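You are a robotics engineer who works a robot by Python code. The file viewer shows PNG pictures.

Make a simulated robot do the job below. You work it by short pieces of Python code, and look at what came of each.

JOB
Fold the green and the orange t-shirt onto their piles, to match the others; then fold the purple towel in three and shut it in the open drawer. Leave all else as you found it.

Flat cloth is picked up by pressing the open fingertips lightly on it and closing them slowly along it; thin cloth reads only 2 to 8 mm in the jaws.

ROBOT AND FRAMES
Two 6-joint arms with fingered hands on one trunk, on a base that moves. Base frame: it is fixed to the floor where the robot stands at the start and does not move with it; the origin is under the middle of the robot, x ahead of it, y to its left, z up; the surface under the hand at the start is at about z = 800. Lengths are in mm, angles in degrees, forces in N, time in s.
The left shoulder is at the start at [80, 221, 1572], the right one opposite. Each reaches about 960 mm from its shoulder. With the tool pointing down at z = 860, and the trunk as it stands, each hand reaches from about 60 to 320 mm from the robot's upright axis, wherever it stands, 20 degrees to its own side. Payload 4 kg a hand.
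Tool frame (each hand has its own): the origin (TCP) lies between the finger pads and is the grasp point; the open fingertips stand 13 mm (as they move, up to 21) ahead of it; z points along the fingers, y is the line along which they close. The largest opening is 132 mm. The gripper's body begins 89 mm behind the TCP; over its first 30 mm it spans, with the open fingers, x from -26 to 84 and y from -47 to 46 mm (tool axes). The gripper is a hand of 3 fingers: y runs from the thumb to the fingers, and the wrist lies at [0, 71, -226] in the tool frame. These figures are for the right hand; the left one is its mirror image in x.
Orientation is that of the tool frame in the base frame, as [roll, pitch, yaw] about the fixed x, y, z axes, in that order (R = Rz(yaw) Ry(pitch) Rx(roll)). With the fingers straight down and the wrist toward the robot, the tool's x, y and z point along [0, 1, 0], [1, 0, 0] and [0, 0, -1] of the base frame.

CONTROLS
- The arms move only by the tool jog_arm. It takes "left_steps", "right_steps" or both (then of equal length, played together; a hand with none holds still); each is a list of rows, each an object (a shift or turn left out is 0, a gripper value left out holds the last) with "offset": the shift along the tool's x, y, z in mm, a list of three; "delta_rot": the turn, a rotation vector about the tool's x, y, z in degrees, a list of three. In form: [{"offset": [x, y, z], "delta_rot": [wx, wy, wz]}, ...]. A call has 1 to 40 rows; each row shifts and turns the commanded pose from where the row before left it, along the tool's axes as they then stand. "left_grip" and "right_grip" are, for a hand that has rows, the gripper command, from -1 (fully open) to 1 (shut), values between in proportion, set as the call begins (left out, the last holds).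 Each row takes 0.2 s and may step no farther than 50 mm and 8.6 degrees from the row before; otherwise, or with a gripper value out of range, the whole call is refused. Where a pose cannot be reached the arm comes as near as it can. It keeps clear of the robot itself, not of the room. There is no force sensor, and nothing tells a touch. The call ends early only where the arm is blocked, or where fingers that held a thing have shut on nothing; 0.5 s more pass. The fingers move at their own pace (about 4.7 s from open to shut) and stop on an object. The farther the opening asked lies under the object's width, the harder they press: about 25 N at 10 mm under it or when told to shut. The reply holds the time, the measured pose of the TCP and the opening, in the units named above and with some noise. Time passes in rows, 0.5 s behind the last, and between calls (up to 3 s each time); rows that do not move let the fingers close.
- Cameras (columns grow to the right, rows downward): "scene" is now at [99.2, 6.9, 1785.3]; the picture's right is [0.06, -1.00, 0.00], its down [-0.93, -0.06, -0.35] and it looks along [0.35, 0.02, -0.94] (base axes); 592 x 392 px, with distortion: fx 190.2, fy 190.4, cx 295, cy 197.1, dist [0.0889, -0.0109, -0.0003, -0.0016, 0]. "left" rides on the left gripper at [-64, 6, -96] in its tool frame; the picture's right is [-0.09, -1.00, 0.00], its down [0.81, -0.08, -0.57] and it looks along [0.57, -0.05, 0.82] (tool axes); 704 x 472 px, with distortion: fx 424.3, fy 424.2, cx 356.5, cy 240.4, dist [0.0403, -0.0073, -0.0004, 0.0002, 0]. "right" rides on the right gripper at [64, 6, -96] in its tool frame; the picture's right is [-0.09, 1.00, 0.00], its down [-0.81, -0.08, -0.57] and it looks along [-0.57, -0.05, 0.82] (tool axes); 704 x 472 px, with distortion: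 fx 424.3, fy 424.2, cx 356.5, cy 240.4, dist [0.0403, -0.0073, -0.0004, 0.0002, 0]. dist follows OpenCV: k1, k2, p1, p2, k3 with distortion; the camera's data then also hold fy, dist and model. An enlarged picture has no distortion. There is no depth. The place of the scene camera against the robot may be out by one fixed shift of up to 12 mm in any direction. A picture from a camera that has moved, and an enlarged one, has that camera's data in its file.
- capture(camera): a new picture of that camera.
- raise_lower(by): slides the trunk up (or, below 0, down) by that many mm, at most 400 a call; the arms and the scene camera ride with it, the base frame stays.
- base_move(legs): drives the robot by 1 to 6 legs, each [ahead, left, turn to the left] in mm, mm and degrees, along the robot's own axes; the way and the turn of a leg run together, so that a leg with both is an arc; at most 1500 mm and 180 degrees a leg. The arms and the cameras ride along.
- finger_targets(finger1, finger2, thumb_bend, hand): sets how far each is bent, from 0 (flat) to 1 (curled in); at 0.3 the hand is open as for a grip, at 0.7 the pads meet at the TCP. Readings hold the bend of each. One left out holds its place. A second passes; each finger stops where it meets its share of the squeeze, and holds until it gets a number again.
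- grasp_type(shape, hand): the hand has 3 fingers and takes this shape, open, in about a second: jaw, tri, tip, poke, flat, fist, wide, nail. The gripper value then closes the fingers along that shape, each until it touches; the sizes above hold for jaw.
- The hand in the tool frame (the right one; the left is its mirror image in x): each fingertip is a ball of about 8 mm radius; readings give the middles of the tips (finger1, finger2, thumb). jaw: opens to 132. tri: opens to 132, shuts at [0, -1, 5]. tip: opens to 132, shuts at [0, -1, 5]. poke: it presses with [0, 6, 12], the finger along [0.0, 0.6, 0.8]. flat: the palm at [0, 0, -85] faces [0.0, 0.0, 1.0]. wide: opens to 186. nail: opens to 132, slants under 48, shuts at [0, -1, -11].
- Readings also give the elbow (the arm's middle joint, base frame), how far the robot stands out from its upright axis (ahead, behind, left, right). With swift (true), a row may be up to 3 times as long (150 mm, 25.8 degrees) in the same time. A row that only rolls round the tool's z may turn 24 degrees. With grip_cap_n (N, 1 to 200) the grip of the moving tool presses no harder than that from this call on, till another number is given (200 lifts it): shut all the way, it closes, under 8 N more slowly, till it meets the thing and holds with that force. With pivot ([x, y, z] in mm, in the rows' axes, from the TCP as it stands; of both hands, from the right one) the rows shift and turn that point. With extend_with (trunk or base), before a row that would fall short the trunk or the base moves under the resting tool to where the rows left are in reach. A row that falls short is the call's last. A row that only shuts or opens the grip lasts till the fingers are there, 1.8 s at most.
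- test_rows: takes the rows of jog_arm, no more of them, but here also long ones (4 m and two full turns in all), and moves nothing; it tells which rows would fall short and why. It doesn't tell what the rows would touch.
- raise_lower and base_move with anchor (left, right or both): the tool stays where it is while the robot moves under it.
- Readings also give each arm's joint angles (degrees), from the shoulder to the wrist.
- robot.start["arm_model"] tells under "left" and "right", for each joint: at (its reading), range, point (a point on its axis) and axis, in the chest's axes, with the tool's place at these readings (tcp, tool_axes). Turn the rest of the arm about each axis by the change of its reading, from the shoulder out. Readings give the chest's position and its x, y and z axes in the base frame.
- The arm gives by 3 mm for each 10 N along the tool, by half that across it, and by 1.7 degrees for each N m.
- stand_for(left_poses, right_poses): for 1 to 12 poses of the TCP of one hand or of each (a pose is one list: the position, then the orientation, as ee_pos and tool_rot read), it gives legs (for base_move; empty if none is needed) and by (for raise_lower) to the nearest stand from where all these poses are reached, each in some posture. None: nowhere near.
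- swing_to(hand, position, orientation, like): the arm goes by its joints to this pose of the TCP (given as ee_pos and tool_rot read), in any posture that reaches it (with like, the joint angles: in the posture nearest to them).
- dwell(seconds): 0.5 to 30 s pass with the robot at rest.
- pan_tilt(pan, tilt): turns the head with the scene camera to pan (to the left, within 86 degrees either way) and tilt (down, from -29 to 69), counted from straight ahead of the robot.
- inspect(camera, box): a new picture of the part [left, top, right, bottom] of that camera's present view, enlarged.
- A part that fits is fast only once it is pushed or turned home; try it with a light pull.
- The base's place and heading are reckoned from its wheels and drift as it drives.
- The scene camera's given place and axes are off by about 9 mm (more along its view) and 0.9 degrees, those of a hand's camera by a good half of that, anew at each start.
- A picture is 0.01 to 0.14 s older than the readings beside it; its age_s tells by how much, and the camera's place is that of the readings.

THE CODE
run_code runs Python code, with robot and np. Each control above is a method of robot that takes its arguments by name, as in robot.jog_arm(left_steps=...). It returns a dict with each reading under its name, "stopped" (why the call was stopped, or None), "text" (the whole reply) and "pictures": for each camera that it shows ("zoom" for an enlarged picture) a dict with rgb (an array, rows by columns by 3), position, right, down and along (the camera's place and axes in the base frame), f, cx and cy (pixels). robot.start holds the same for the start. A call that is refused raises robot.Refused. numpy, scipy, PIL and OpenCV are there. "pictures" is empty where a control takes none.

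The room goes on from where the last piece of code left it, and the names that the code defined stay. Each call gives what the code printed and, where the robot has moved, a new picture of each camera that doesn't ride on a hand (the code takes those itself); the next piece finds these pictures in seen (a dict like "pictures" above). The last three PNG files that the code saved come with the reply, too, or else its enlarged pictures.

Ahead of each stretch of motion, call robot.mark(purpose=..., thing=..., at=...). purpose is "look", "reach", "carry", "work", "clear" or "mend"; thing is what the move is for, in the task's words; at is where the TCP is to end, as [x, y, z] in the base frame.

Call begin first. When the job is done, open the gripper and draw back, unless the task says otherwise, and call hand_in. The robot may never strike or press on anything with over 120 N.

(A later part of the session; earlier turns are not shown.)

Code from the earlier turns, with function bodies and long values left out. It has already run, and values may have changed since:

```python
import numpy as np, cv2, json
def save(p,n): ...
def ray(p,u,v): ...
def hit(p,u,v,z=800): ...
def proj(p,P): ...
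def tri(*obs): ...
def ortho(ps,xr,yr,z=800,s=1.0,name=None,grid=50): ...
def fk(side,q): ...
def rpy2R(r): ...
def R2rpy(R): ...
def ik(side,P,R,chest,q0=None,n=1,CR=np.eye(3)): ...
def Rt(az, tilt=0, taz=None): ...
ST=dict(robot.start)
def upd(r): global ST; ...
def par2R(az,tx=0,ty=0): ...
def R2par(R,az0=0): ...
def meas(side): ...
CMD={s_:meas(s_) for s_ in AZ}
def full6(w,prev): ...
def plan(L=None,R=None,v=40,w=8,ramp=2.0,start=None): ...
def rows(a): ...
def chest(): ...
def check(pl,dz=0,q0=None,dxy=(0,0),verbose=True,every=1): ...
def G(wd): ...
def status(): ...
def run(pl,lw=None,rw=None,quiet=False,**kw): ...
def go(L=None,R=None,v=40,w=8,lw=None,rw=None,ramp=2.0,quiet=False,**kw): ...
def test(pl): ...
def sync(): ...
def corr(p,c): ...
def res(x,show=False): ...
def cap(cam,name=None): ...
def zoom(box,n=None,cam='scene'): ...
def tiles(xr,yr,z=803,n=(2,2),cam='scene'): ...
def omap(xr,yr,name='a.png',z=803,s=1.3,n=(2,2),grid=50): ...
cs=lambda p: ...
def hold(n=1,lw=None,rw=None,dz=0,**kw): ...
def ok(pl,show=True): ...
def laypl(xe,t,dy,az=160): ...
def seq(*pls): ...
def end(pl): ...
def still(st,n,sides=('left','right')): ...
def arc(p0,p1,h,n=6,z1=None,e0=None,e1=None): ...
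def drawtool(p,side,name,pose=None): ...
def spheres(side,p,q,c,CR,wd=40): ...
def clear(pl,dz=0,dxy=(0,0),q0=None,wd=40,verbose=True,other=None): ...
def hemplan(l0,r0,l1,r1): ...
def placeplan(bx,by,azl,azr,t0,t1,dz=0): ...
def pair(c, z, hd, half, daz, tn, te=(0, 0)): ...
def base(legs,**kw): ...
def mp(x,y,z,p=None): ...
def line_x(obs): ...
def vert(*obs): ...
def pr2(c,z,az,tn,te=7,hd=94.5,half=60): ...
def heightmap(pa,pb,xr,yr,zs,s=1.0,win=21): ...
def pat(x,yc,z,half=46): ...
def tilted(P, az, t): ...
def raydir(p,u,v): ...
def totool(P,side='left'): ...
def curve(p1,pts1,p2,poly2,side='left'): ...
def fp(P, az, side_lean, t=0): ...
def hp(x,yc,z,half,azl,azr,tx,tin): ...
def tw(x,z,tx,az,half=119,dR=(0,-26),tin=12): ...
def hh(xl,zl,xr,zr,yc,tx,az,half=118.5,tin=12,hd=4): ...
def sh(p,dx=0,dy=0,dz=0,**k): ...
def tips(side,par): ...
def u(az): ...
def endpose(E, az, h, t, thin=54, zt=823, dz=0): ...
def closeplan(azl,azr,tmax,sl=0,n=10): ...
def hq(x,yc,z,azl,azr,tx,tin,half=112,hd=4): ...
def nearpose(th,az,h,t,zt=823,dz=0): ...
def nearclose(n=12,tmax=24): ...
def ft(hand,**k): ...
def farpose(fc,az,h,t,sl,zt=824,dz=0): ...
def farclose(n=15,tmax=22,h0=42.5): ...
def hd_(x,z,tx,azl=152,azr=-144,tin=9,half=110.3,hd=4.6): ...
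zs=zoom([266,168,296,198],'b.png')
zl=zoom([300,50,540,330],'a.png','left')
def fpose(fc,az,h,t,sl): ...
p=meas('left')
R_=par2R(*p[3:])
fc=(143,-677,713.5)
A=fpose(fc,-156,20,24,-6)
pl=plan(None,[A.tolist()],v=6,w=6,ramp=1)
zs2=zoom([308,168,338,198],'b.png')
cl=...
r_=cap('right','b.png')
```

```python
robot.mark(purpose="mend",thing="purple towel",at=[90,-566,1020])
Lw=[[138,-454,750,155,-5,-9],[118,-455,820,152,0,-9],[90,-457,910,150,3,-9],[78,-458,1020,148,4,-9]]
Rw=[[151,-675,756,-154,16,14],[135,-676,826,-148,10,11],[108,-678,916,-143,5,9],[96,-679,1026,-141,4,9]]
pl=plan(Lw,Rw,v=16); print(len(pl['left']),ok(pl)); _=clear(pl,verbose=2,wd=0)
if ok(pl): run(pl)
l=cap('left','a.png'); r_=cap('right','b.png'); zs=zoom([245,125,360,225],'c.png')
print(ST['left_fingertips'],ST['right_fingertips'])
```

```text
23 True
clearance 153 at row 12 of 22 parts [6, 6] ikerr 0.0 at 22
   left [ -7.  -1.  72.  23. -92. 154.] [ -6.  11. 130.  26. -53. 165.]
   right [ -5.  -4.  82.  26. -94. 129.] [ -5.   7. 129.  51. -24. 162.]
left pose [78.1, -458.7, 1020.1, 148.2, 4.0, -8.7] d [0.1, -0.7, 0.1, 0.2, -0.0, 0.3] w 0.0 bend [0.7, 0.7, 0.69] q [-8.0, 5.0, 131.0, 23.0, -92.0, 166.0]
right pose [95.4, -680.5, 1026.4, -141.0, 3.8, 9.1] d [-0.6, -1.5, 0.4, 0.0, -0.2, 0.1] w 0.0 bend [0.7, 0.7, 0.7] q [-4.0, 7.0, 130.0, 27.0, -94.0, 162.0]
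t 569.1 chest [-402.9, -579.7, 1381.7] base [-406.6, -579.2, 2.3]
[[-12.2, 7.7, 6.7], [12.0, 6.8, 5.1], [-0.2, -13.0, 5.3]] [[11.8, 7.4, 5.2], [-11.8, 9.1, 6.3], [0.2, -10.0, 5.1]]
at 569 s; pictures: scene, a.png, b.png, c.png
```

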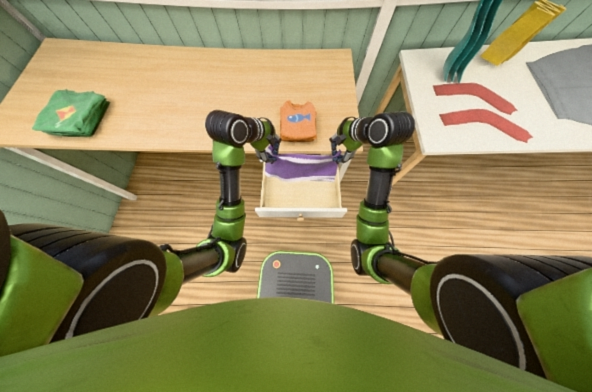

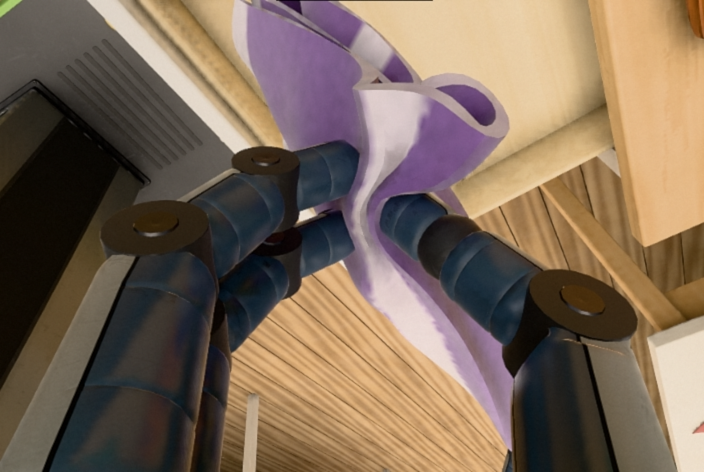

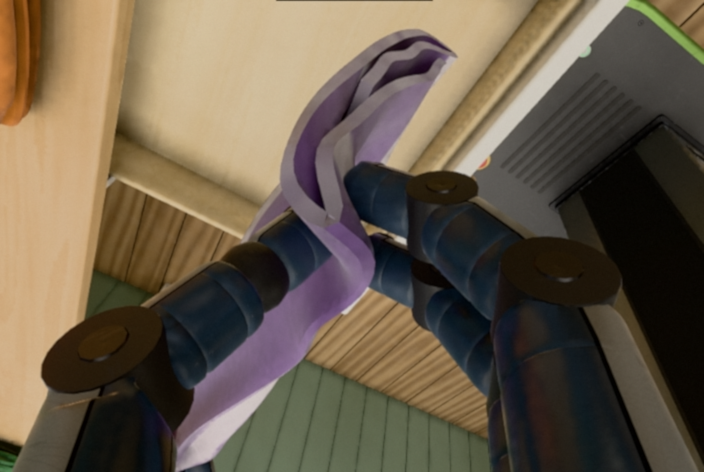

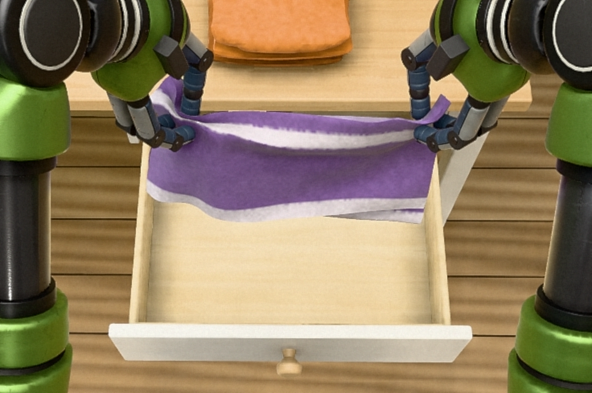

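```python
zl=zoom([220,0,520,200],'a.png','left'); zr=zoom([260,15,480,235],'b.png','right'); zs=zoom([258,145,345,190],'c.png')
```

```text
at 569 s; pictures: a.png, b.png, c.png
```

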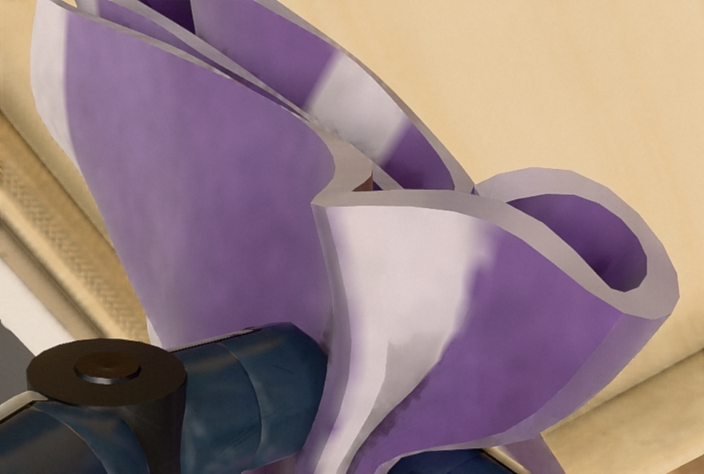

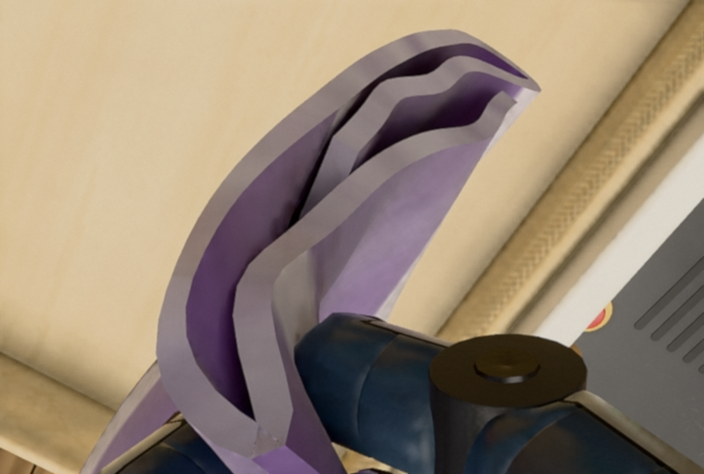

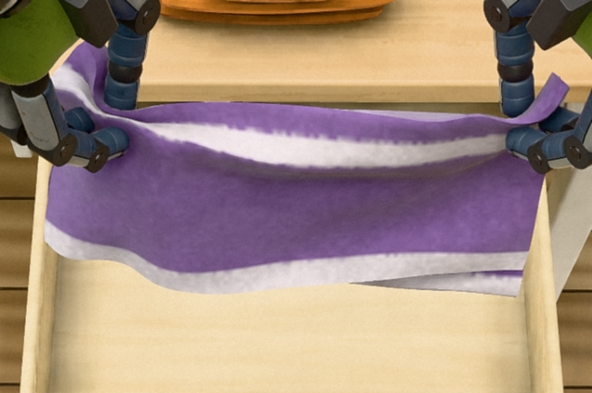

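```python
def hx(x,z,tx,azl=149,azr=-142,dzr=6,tin=9):
    L,R=hd_(x,z,tx,azl,azr,tin,110.6); L[1]-=5; R[1]-=5; R[2]+=dzr; return L,R
W=[hx(160,930,4,151,-144),hx(192,880,4,152,-145),hx(184,860,4,152,-145),hx(135,848,4,151,-143),hx(90,826,5,149,-141)]
pl=plan([w[0] for w in W],[w[1] for w in W],v=20); print(len(pl['left']),ok(pl)); _=clear(pl,verbose=2,wd=0)
robot.mark(purpose="mend",thing="purple towel",at=[90,-566,829])
if ok(pl): run(pl)
l=cap('left','a.png'); r_=cap('right','b.png'); zs=zoom([245,145,360,230],'c.png')
```

```text
19 True
clearance 151 at row 11 of 18 parts [6, 6] ikerr 0.0 at 0
   left [ -7.  -6.  97.  24. -92. 151.] [ -5.  10. 130.  27. -60. 165.]
   right [ -5.  -5.  96.  25. -94. 146.] [ -5.  12. 129.  30. -62. 162.]
left pose [81.9, -455.3, 826.5, 149.1, 5.2, -9.1] d [0.8, 0.2, 0.5, 0.1, 0.2, -0.1] w 0.0 bend [0.7, 0.7, 0.69] q [-7.0, -7.0, 109.0, 27.0, -60.0, 151.0]
right pose [98.6, -677.1, 832.3, -141.0, 5.0, 8.9] d [-0.3, -1.1, 0.3, -0.0, 0.0, -0.1] w 0.0 bend [0.7, 0.7, 0.7] q [-5.0, -6.0, 108.0, 30.0, -62.0, 145.0]
t 573.5 chest [-403.5, -579.7, 1381.7] base [-406.5, -579.2, 2.3]
at 574 s; pictures: scene, a.png, b.png, c.png
```

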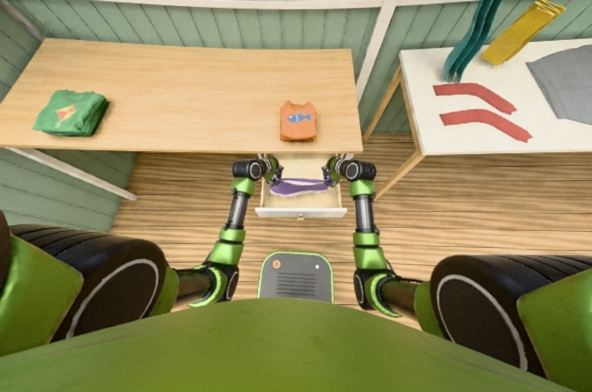

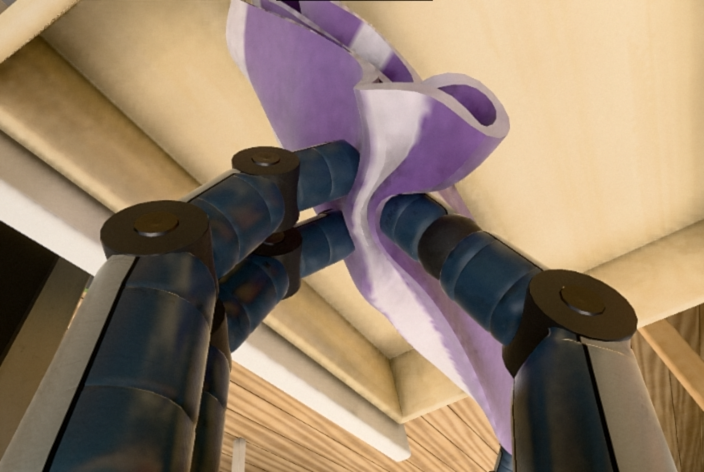

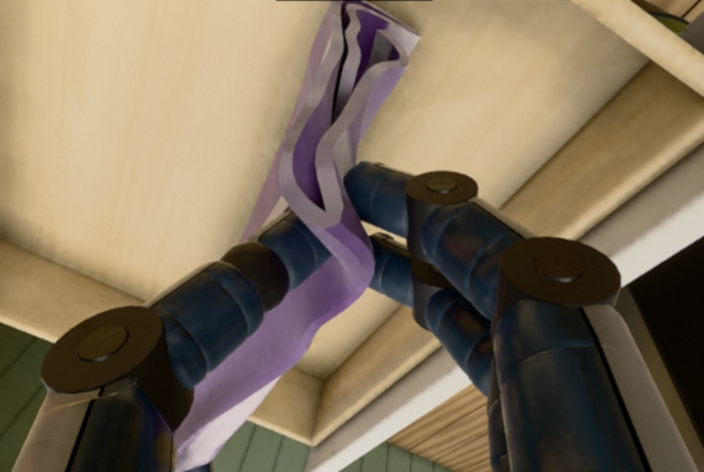

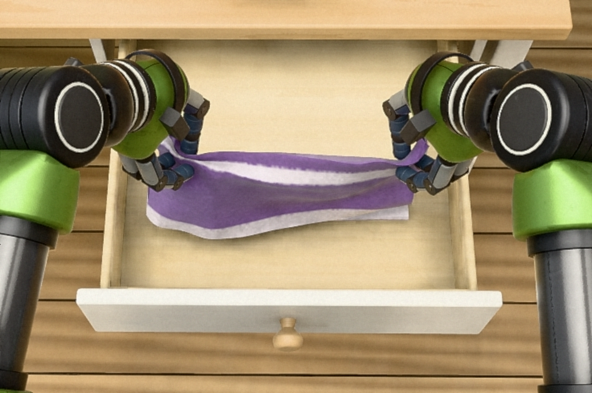

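```python
Lw=[[55,-457,842,149,4,-9],[26,-459,838,149,3,-9],[30,-459,818,149,2,-9],[62,-457,785,151,-2,-9],[103,-455,748,154,-6,-9],[126,-454,728,155,-8,-9],[134,-453,719,156,-8,-9]]
Rw=[[72,-677,868,-141,5,9],[45,-677,874,-141,4,9],[49,-677,854,-141,5,9],[82,-676,818,-144,8,10],[126,-674,778,-149,12,12],[146,-673,745,-153,14,13],[139,-673,722,-155,12,12]]
pl=plan(Lw,Rw,v=16); print(len(pl['left']),ok(pl)); _=clear(pl,verbose=2,wd=0)
robot.mark(purpose="mend",thing="purple towel",at=[136,-563,720])
if ok(pl): run(pl)
l=cap('left','a.png'); r_=cap('right','b.png'); omap((-100,320),(-830,-310),'c.png',z=700,s=1.7)
```

```text
20 True
clearance 154 at row 0 of 19 parts [6, 6] ikerr 0.0 at 0
   left [ -8. -13.  74.  25. -63. 151.] [ -6.  10. 116.  27. -54. 155.]
   right [ -6. -12.  84.  27. -68. 141.] [ -5.  -3. 121.  37. -32. 150.]
left pose [134.2, -453.1, 719.7, 155.7, -7.9, -9.2] d [0.2, -0.1, 0.7, -0.3, 0.1, -0.2] w 0.2 bend [0.7, 0.7, 0.69] q [-6.0, 9.0, 75.0, 26.0, -54.0, 155.0]
right pose [138.1, -673.8, 722.4, -155.1, 12.0, 12.2] d [-0.9, -0.8, 0.4, -0.1, 0.0, 0.2] w 0.0 bend [0.7, 0.7, 0.7] q [-6.0, -4.0, 85.0, 35.0, -32.0, 144.0]
t 578.2 chest [-403.3, -579.7, 1381.7] base [-406.6, -579.2, 2.3]
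at 578 s; pictures: scene, a.png, b.png, c.png
```

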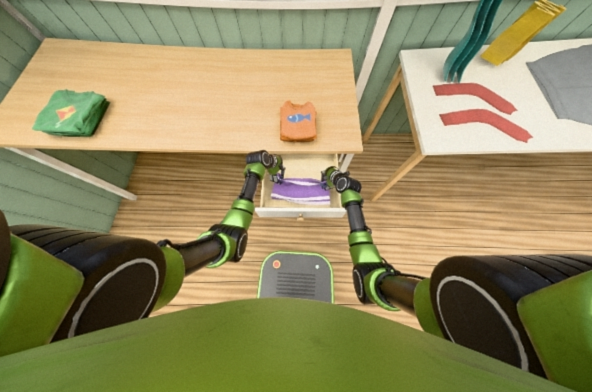

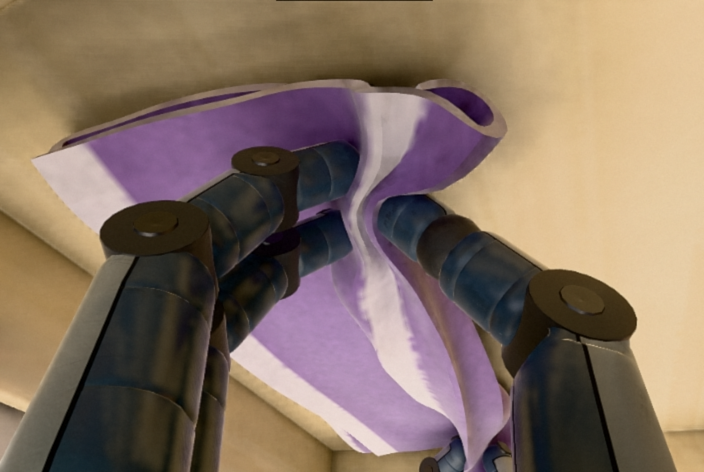

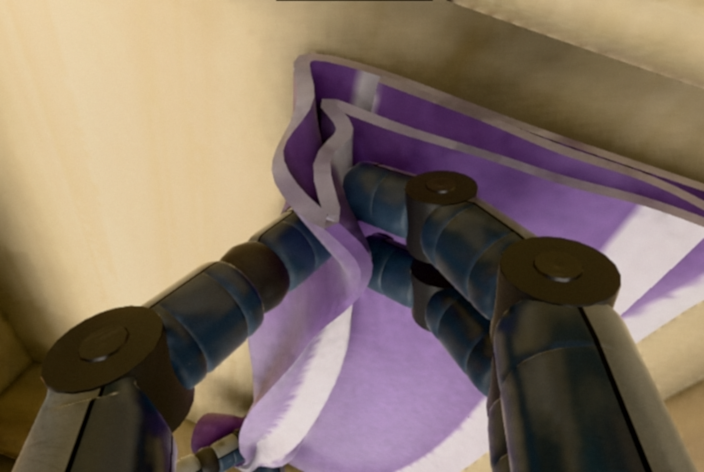

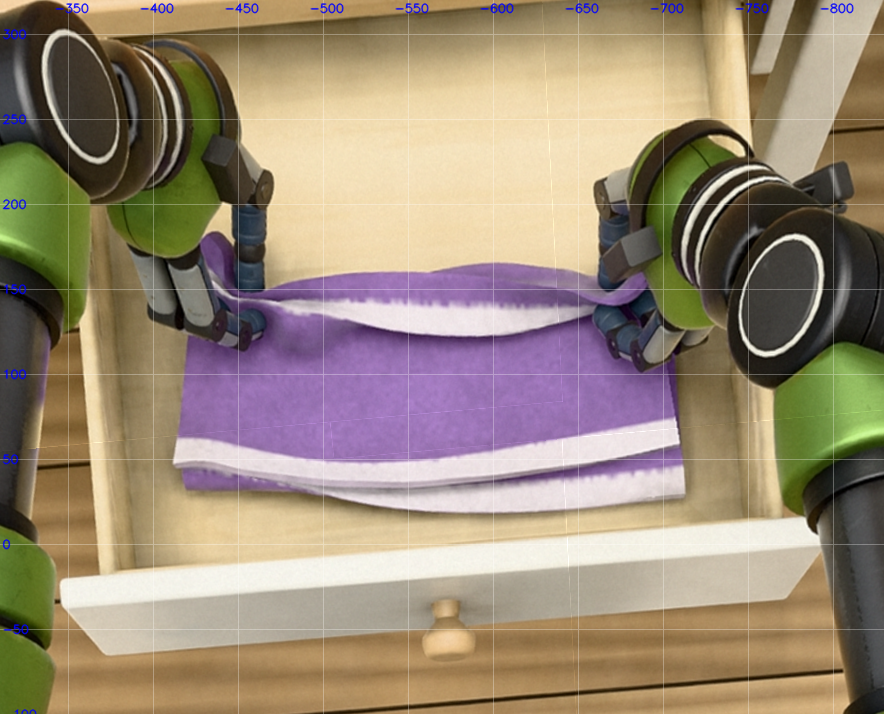

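```python
status()
p=omap((-100,320),(-830,-310),'c.png',z=700,s=1.7)
pl_=cap('left','a.png'); pr_=cap('right','b.png')
```

```text
left pose [134.2, -453.1, 719.7, 155.7, -7.9, -9.2] d [0.2, -0.1, 0.7, -0.3, 0.1, -0.2] w 0.2 bend [0.7, 0.7, 0.69] q [-6.0, 9.0, 75.0, 26.0, -54.0, 155.0]
right pose [138.1, -673.8, 722.4, -155.1, 12.0, 12.2] d [-0.9, -0.8, 0.4, -0.1, 0.0, 0.2] w 0.0 bend [0.7, 0.7, 0.7] q [-6.0, -4.0, 85.0, 35.0, -32.0, 144.0]
t 578.2 chest [-403.3, -579.7, 1381.7] base [-406.6, -579.2, 2.3]
at 578 s; pictures: c.png, a.png, b.png
```

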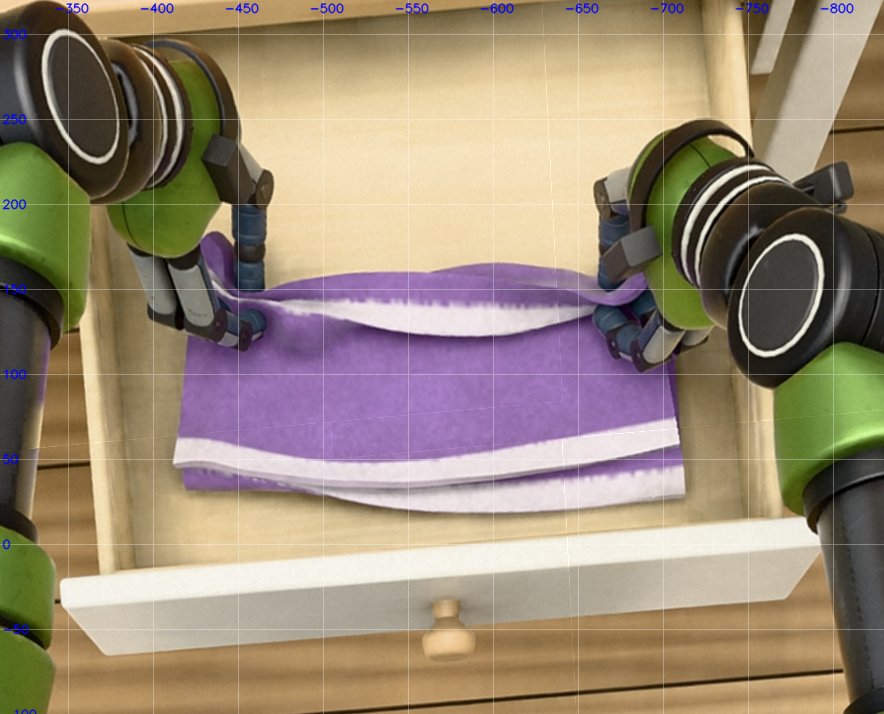

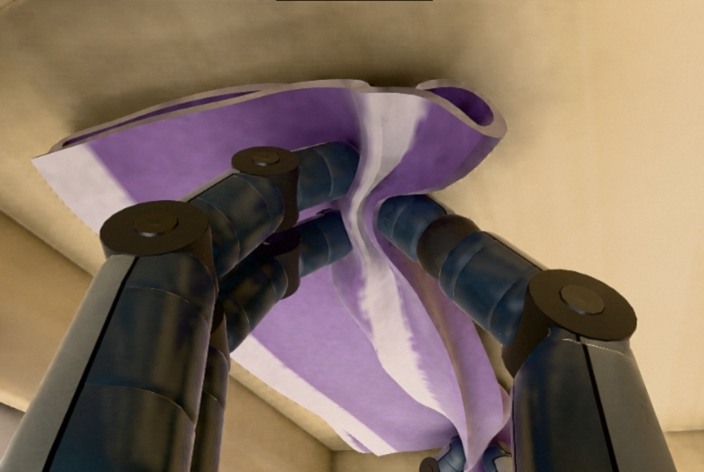

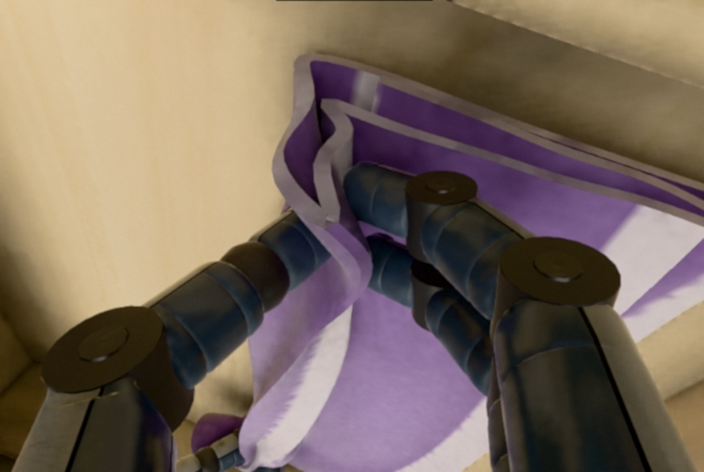

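```python
z1=zoom([260,30,704,330],'a.png','right')
z2=zoom([20,40,520,300],'b.png','left')
import inspect as _i
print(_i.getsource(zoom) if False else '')
for side,pp in (('right',pr_),('left',pl_)):
    print(side,pp['position'],pp['along'])
for uv in [(310,58),(366,75),(500,125),(704,195)]:
    print(uv,hit(pr_,uv[0],uv[1],690))
```

```text
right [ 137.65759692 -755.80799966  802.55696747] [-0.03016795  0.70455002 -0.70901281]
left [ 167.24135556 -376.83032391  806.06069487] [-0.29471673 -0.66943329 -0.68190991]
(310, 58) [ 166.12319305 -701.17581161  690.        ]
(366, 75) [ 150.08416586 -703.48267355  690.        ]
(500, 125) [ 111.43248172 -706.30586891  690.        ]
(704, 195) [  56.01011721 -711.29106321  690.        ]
at 578 s; pictures: a.png, b.png
```

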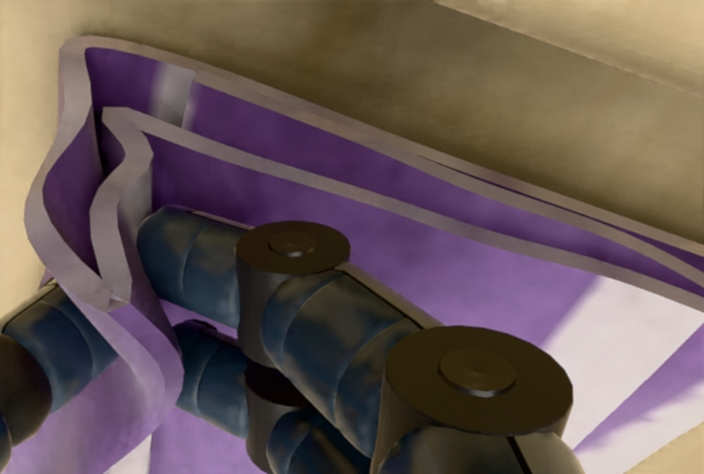

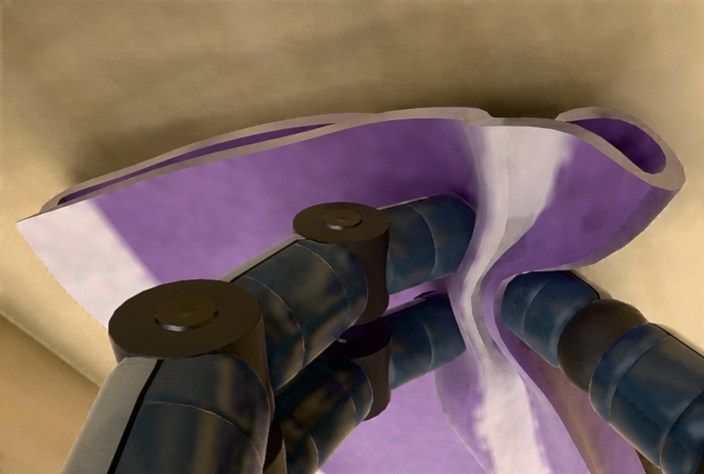

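```python
z1=zoom([290,50,520,204],'a.png','left')
z2=zoom([20,60,290,200],'b.png','left')
z3=zoom([260,40,440,260],'c.png','right')
for uv in [(368,84),(420,86),(505,125),(55,145),(35,158),(260,88)]:
    print(uv,hit(pl_,uv[0],uv[1],692).round(0),hit(pl_,uv[0],uv[1],705).round(0))
```

```text
(368, 84) [ 143. -429.  692.] [ 145. -423.  705.]
(420, 86) [ 156. -434.  692.] [ 158. -427.  705.]
(505, 125) [ 177. -453.  692.] [ 176. -445.  705.]
(55, 145) [  36. -419.  692.] [  51. -414.  705.]
(35, 158) [  24. -421.  692.] [  40. -416.  705.]
(260, 88) [ 112. -421.  692.] [ 119. -416.  705.]
at 578 s; pictures: a.png, b.png, c.png
```

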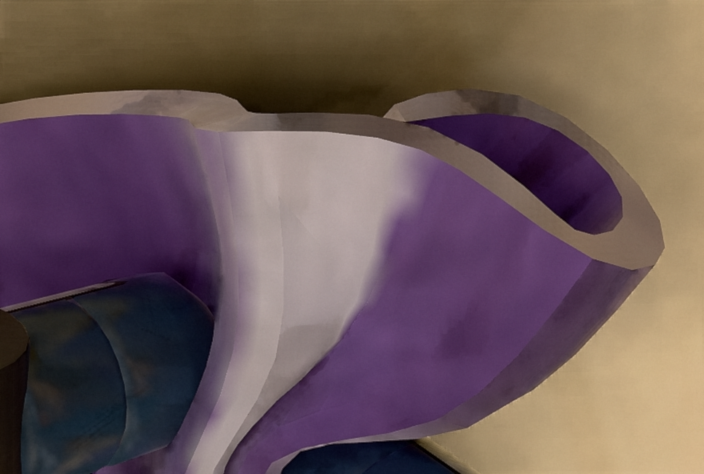

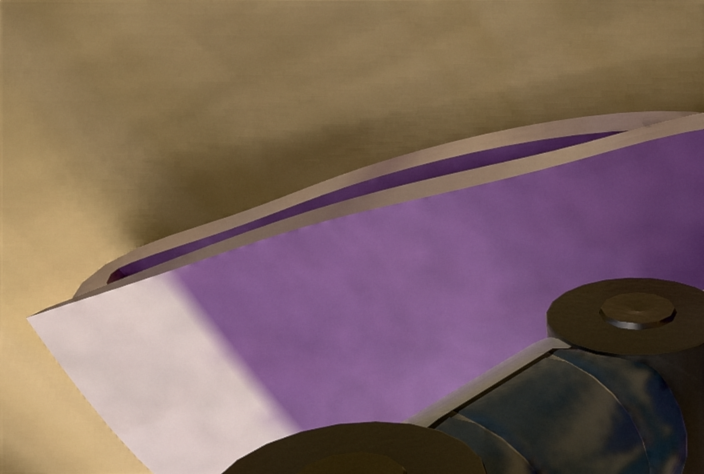

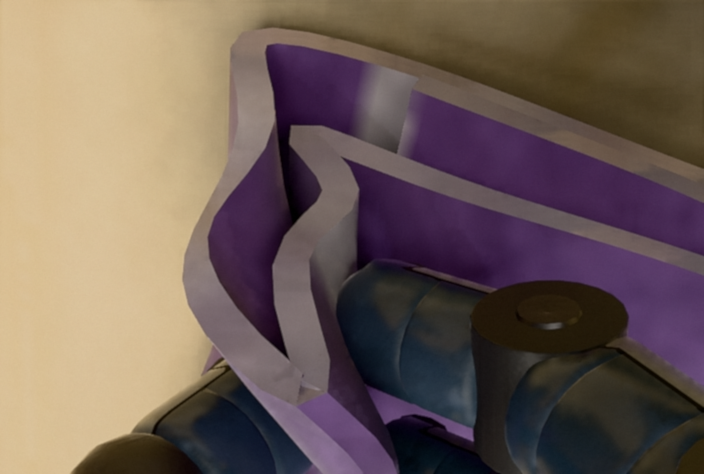

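```python
import inspect as _i
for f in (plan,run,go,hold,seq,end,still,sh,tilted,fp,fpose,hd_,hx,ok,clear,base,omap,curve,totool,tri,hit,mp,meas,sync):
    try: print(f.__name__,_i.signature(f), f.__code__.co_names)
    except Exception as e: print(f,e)
print(CMD)
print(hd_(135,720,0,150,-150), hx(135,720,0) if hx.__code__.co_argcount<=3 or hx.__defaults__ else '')
```

```text
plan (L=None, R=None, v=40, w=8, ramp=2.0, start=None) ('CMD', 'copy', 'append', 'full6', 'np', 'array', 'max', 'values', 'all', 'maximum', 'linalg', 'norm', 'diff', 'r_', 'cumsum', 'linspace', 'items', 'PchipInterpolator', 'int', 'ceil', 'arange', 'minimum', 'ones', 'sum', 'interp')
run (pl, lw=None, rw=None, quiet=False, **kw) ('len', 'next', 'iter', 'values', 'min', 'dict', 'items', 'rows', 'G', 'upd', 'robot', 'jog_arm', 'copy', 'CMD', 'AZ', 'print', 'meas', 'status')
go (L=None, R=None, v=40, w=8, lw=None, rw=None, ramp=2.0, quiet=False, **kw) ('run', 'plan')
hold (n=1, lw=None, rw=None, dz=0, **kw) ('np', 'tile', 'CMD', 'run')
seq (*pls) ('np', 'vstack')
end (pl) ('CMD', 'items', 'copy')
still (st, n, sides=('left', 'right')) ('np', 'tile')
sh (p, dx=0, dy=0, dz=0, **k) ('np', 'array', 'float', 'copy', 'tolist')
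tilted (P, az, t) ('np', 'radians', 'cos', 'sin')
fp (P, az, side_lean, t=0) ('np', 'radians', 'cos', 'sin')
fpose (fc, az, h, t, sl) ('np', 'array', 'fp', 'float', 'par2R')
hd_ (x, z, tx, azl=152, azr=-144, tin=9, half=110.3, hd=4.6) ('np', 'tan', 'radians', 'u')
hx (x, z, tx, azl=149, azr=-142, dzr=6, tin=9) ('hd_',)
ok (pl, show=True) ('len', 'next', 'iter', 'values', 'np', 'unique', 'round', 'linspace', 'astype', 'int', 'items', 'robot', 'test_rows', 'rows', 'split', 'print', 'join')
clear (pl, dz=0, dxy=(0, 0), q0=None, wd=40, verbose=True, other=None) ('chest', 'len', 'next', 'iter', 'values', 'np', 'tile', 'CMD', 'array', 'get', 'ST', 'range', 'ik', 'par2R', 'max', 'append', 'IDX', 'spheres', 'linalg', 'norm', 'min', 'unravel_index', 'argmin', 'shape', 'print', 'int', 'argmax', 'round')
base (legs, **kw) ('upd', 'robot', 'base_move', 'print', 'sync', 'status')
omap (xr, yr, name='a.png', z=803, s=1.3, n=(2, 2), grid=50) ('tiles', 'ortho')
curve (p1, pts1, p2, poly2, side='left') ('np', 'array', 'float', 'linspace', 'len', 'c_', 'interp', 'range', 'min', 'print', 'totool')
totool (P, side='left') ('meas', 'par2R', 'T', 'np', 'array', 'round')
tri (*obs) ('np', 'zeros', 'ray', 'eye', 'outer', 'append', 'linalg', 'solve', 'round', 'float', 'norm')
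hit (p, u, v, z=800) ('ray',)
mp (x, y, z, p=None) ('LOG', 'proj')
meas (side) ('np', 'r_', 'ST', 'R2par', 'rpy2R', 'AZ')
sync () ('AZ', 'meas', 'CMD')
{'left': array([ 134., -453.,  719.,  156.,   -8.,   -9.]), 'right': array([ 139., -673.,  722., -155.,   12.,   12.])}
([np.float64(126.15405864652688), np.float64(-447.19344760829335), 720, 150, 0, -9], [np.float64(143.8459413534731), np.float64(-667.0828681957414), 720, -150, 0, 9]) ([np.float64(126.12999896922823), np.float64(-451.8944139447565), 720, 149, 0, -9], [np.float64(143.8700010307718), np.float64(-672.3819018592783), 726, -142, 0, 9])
at 578 s; pictures: none, as the robot has not moved
```

```python
pl=plan([[124,-453.5,760,156,-6,-9],[116,-454,795,156,-4,-9]],[[129,-673.5,763,-155,9,12],[121,-674,798,-155,6,12]],v=18,w=5)
ok(pl)
robot.mark(purpose="mend",thing="purple towel: lift it by its fold to lay it again in even thirds",at=[116,-454,795])
run(pl)
p=omap((-100,320),(-830,-310),'c.png',z=700,s=1.7)
pl_=cap('left','a.png'); pr_=cap('right','b.png')
```

```text
left pose [116.5, -453.8, 795.3, 156.0, -4.0, -8.8] d [0.5, 0.2, 0.3, -0.0, -0.0, 0.2] w 0.2 bend [0.7, 0.7, 0.69] q [-7.0, 3.0, 95.0, 22.0, -63.0, 161.0]
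right pose [119.9, -675.4, 797.5, -155.2, 5.9, 12.0] d [-1.1, -1.4, -0.5, -0.2, -0.1, 0.0] w 0.0 bend [0.7, 0.7, 0.7] q [-5.0, -5.0, 101.0, 25.0, -51.0, 158.0]
t 580.0 chest [-403.2, -579.7, 1381.7] base [-406.6, -579.2, 2.3]
at 580 s; pictures: scene, c.png, a.png, b.png
```

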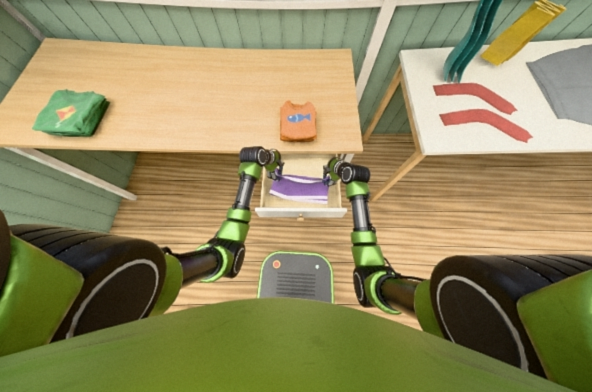

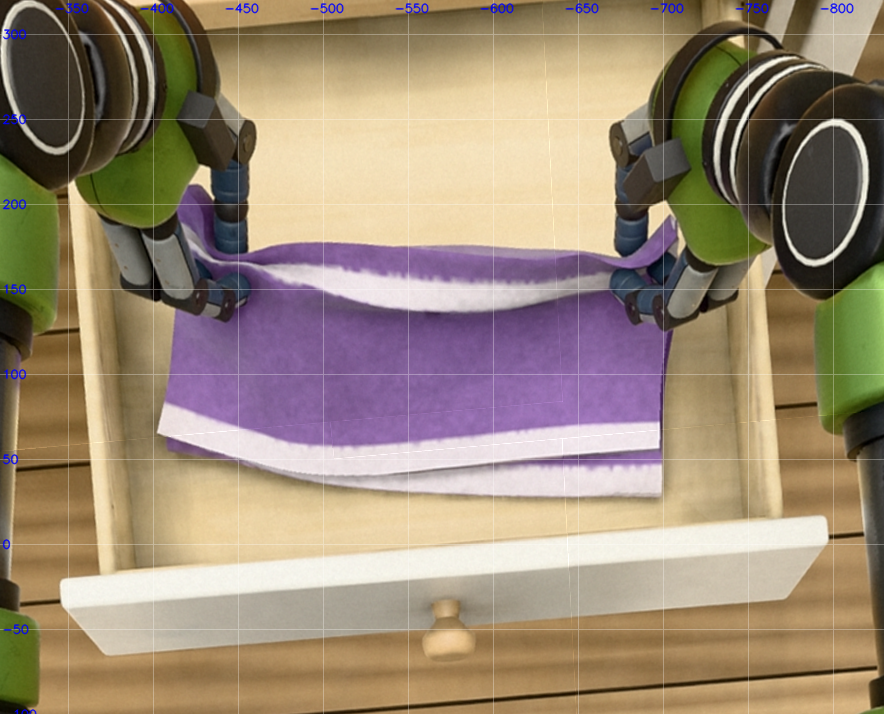

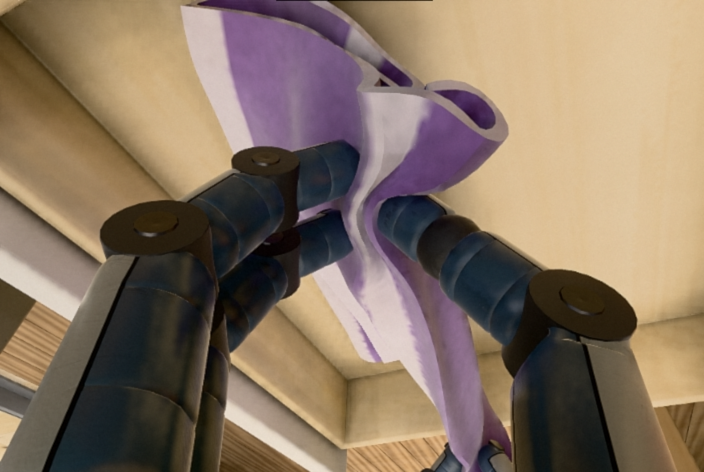

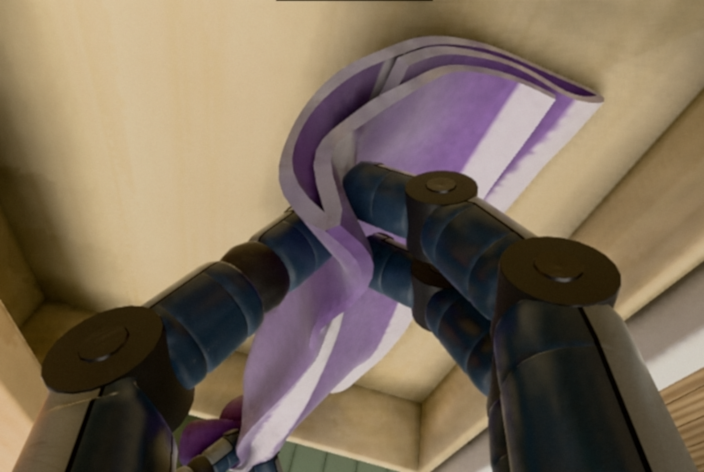

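```python
z1=zoom([170,0,520,235],'a.png','left')
z3=zoom([270,20,620,255],'b.png','right')
z2=zoom([320,30,470,130],'c.png','left')
```

```text
at 580 s; pictures: a.png, b.png, c.png
```

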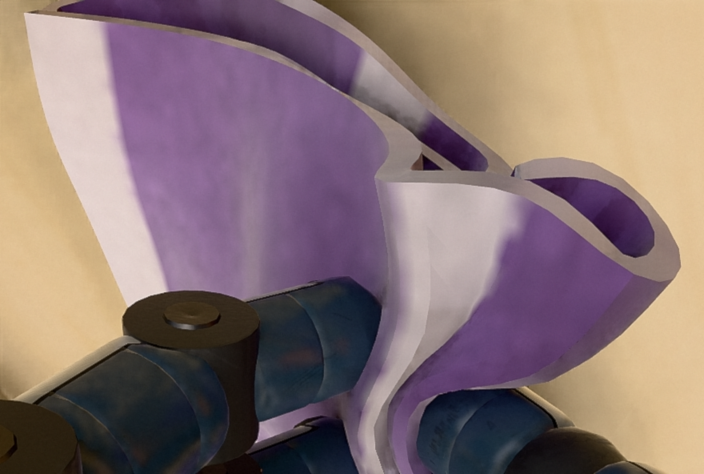

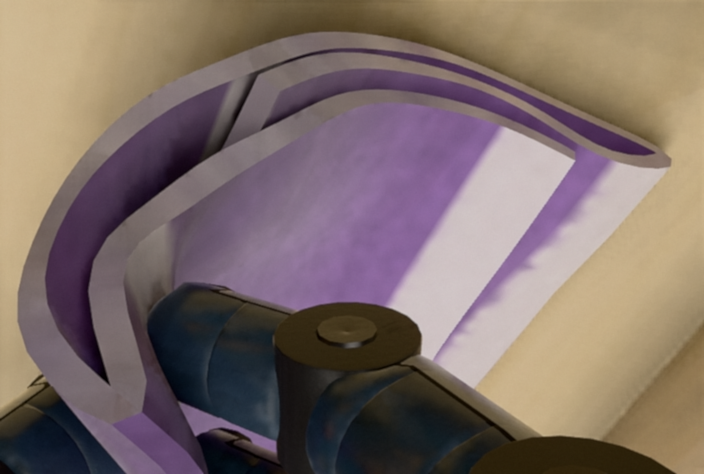

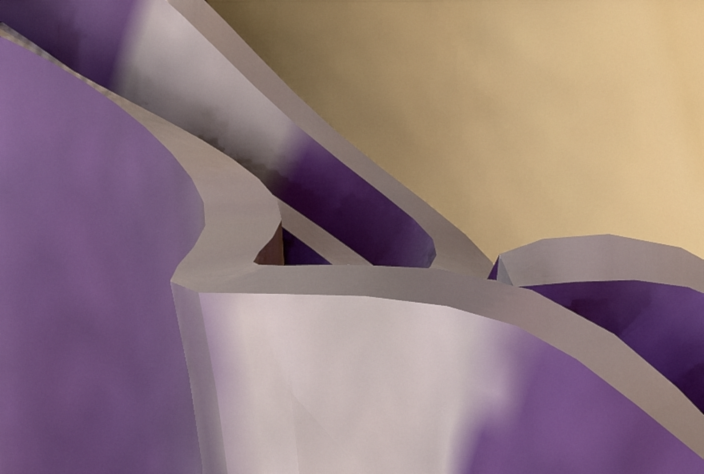

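```python
pl=plan([[119,-453.5,755,156,-6,-9],[130,-453,720,156,-8,-9]],[[124,-673.5,768,-155,8,12],[134,-673,742,-155,8,12]],v=18,w=5)
robot.mark(purpose="mend",thing="purple towel: set it down to take only its fold with the left hand",at=[130,-453,720])
run(pl)
p=omap((-100,320),(-830,-310),'c.png',z=700,s=1.7)
pl_=cap('left','a.png'); pr_=cap('right','b.png')
```

```text
left pose [130.2, -453.4, 721.4, 155.9, -7.9, -9.0] d [0.2, -0.4, 1.4, -0.1, 0.1, 0.0] w 0.2 bend [0.7, 0.7, 0.69] q [-7.0, 9.0, 76.0, 25.0, -55.0, 155.0]
right pose [132.9, -673.7, 742.3, -154.8, 8.0, 11.8] d [-1.1, -0.7, 0.3, 0.2, -0.0, -0.2] w 0.0 bend [0.7, 0.7, 0.7] q [-6.0, -3.0, 90.0, 30.0, -40.0, 151.0]
t 581.8 chest [-403.3, -579.9, 1381.7] base [-406.6, -579.2, 2.3]
at 582 s; pictures: scene, c.png, a.png, b.png
```

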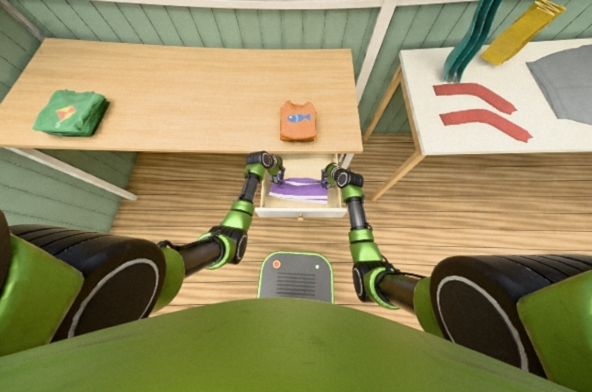

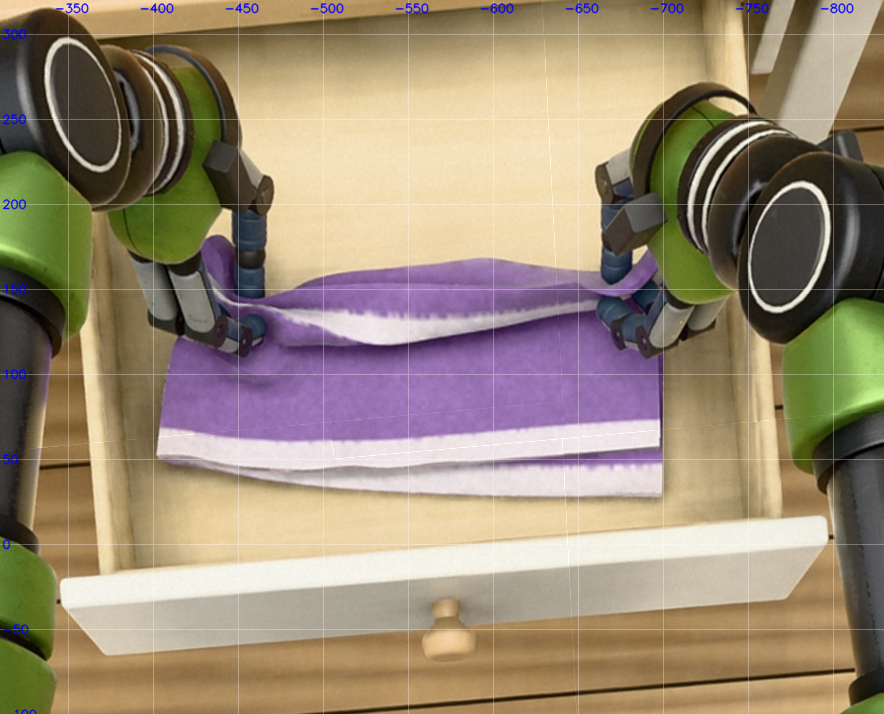

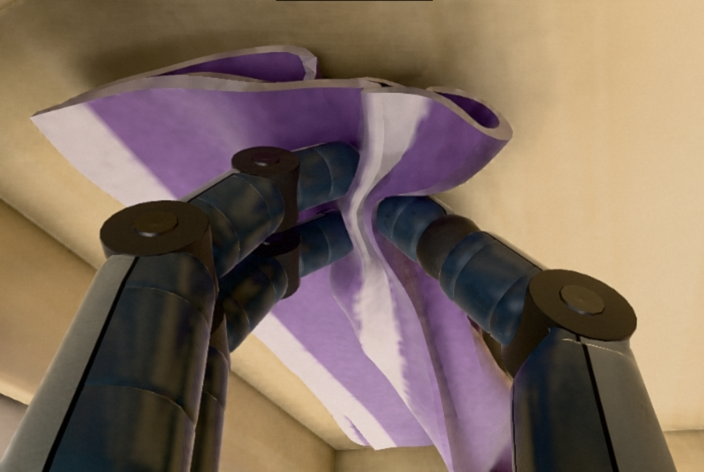

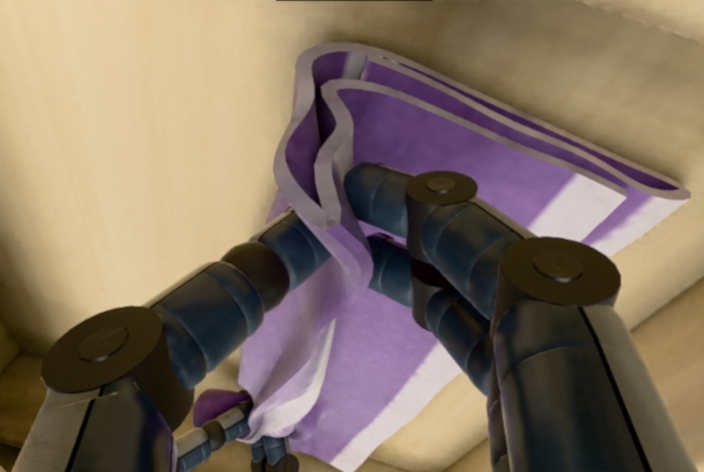

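```python
L0=CMD['left'].copy()
uu=u(156)
L1=sh(L0,-uu[0]*22,-uu[1]*22,-1)
n=8
pl={'left':np.array([L0+(np.array(L1)-L0)*(i+1)/n for i in range(n)])}
robot.mark(purpose="mend",thing="purple towel: loosen the left pinch to free the inner flap",at=[float(v) for v in L1[:3]])
run(pl,lw=44)
p=omap((-100,320),(-830,-310),'c.png',z=700,s=1.7)
pl_=cap('left','a.png'); pr_=cap('right','b.png')
```

```text
left pose [148.4, -461.3, 719.9, 155.9, -7.9, -8.9] d [-1.7, 0.6, 0.9, -0.1, 0.1, 0.1] w 34.5 bend [0.6, 0.6, 0.59] q [-8.0, 12.0, 72.0, 25.0, -53.0, 156.0]
right pose [133.1, -673.8, 742.4, -154.8, 8.0, 11.8] d [-0.9, -0.8, 0.4, 0.2, -0.0, -0.2] w 0.0 bend [0.7, 0.7, 0.7] q [-6.0, -3.0, 90.0, 30.0, -40.0, 151.0]
t 583.8 chest [-403.0, -579.7, 1381.7] base [-406.6, -579.2, 2.3]
at 584 s; pictures: scene, c.png, a.png, b.png
```

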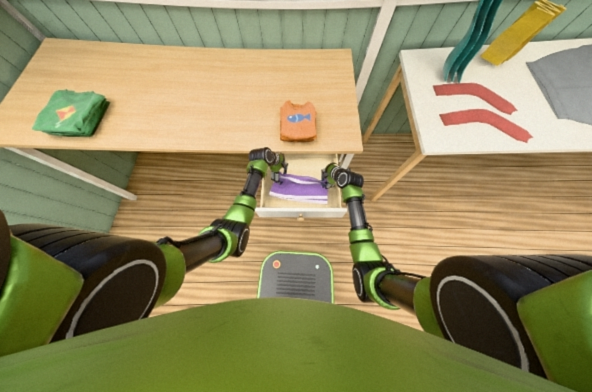

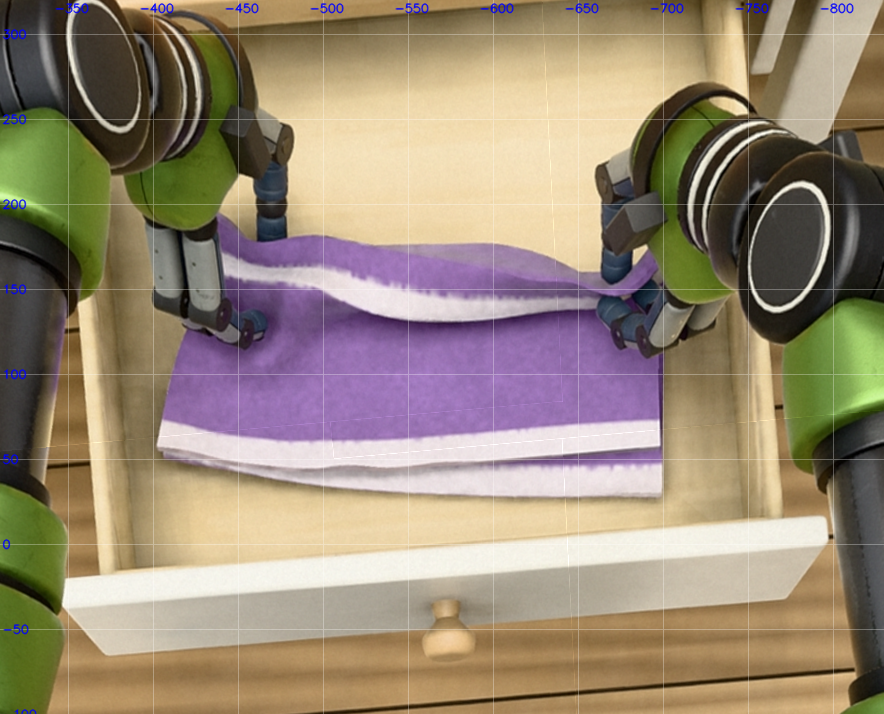

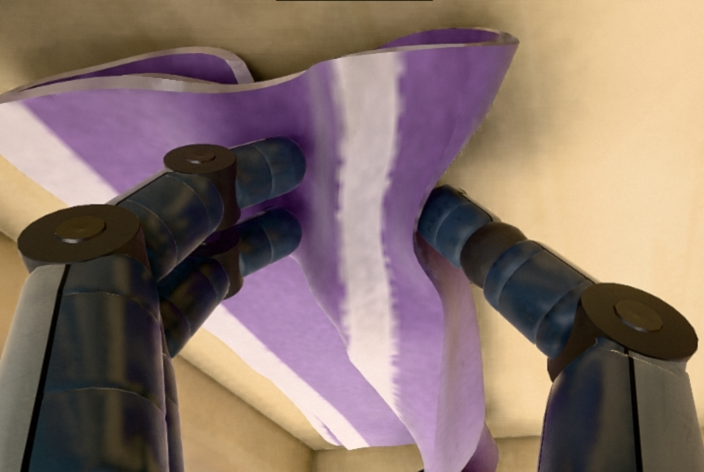

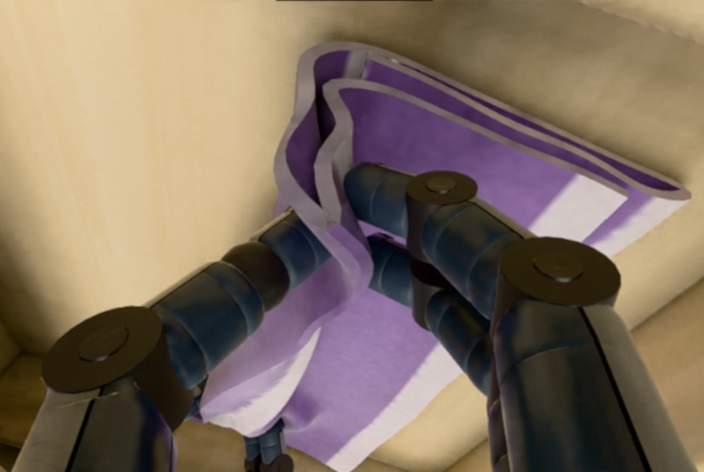

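```python
pl_=cap('left','a.png'); pr_=cap('right','x.png')
z1=zoom([180,10,560,265],'b.png','left')
z3=zoom([150,300,400,468],'c.png','right')
print(robot.capture(camera='left').keys())
status()
```

```text
dict_keys(['stopped', 'text', 'taken', 'pictures'])
left pose [148.4, -461.3, 719.9, 155.9, -7.9, -8.9] d [-1.7, 0.6, 0.9, -0.1, 0.1, 0.1] w 34.5 bend [0.6, 0.6, 0.59] q [-8.0, 12.0, 72.0, 25.0, -53.0, 156.0]
right pose [133.1, -673.8, 742.4, -154.8, 8.0, 11.8] d [-0.9, -0.8, 0.4, 0.2, -0.0, -0.2] w 0.0 bend [0.7, 0.7, 0.7] q [-6.0, -3.0, 90.0, 30.0, -40.0, 151.0]
t 583.8 chest [-403.0, -579.7, 1381.7] base [-406.6, -579.2, 2.3]
at 584 s; pictures: x.png, b.png, c.png
```

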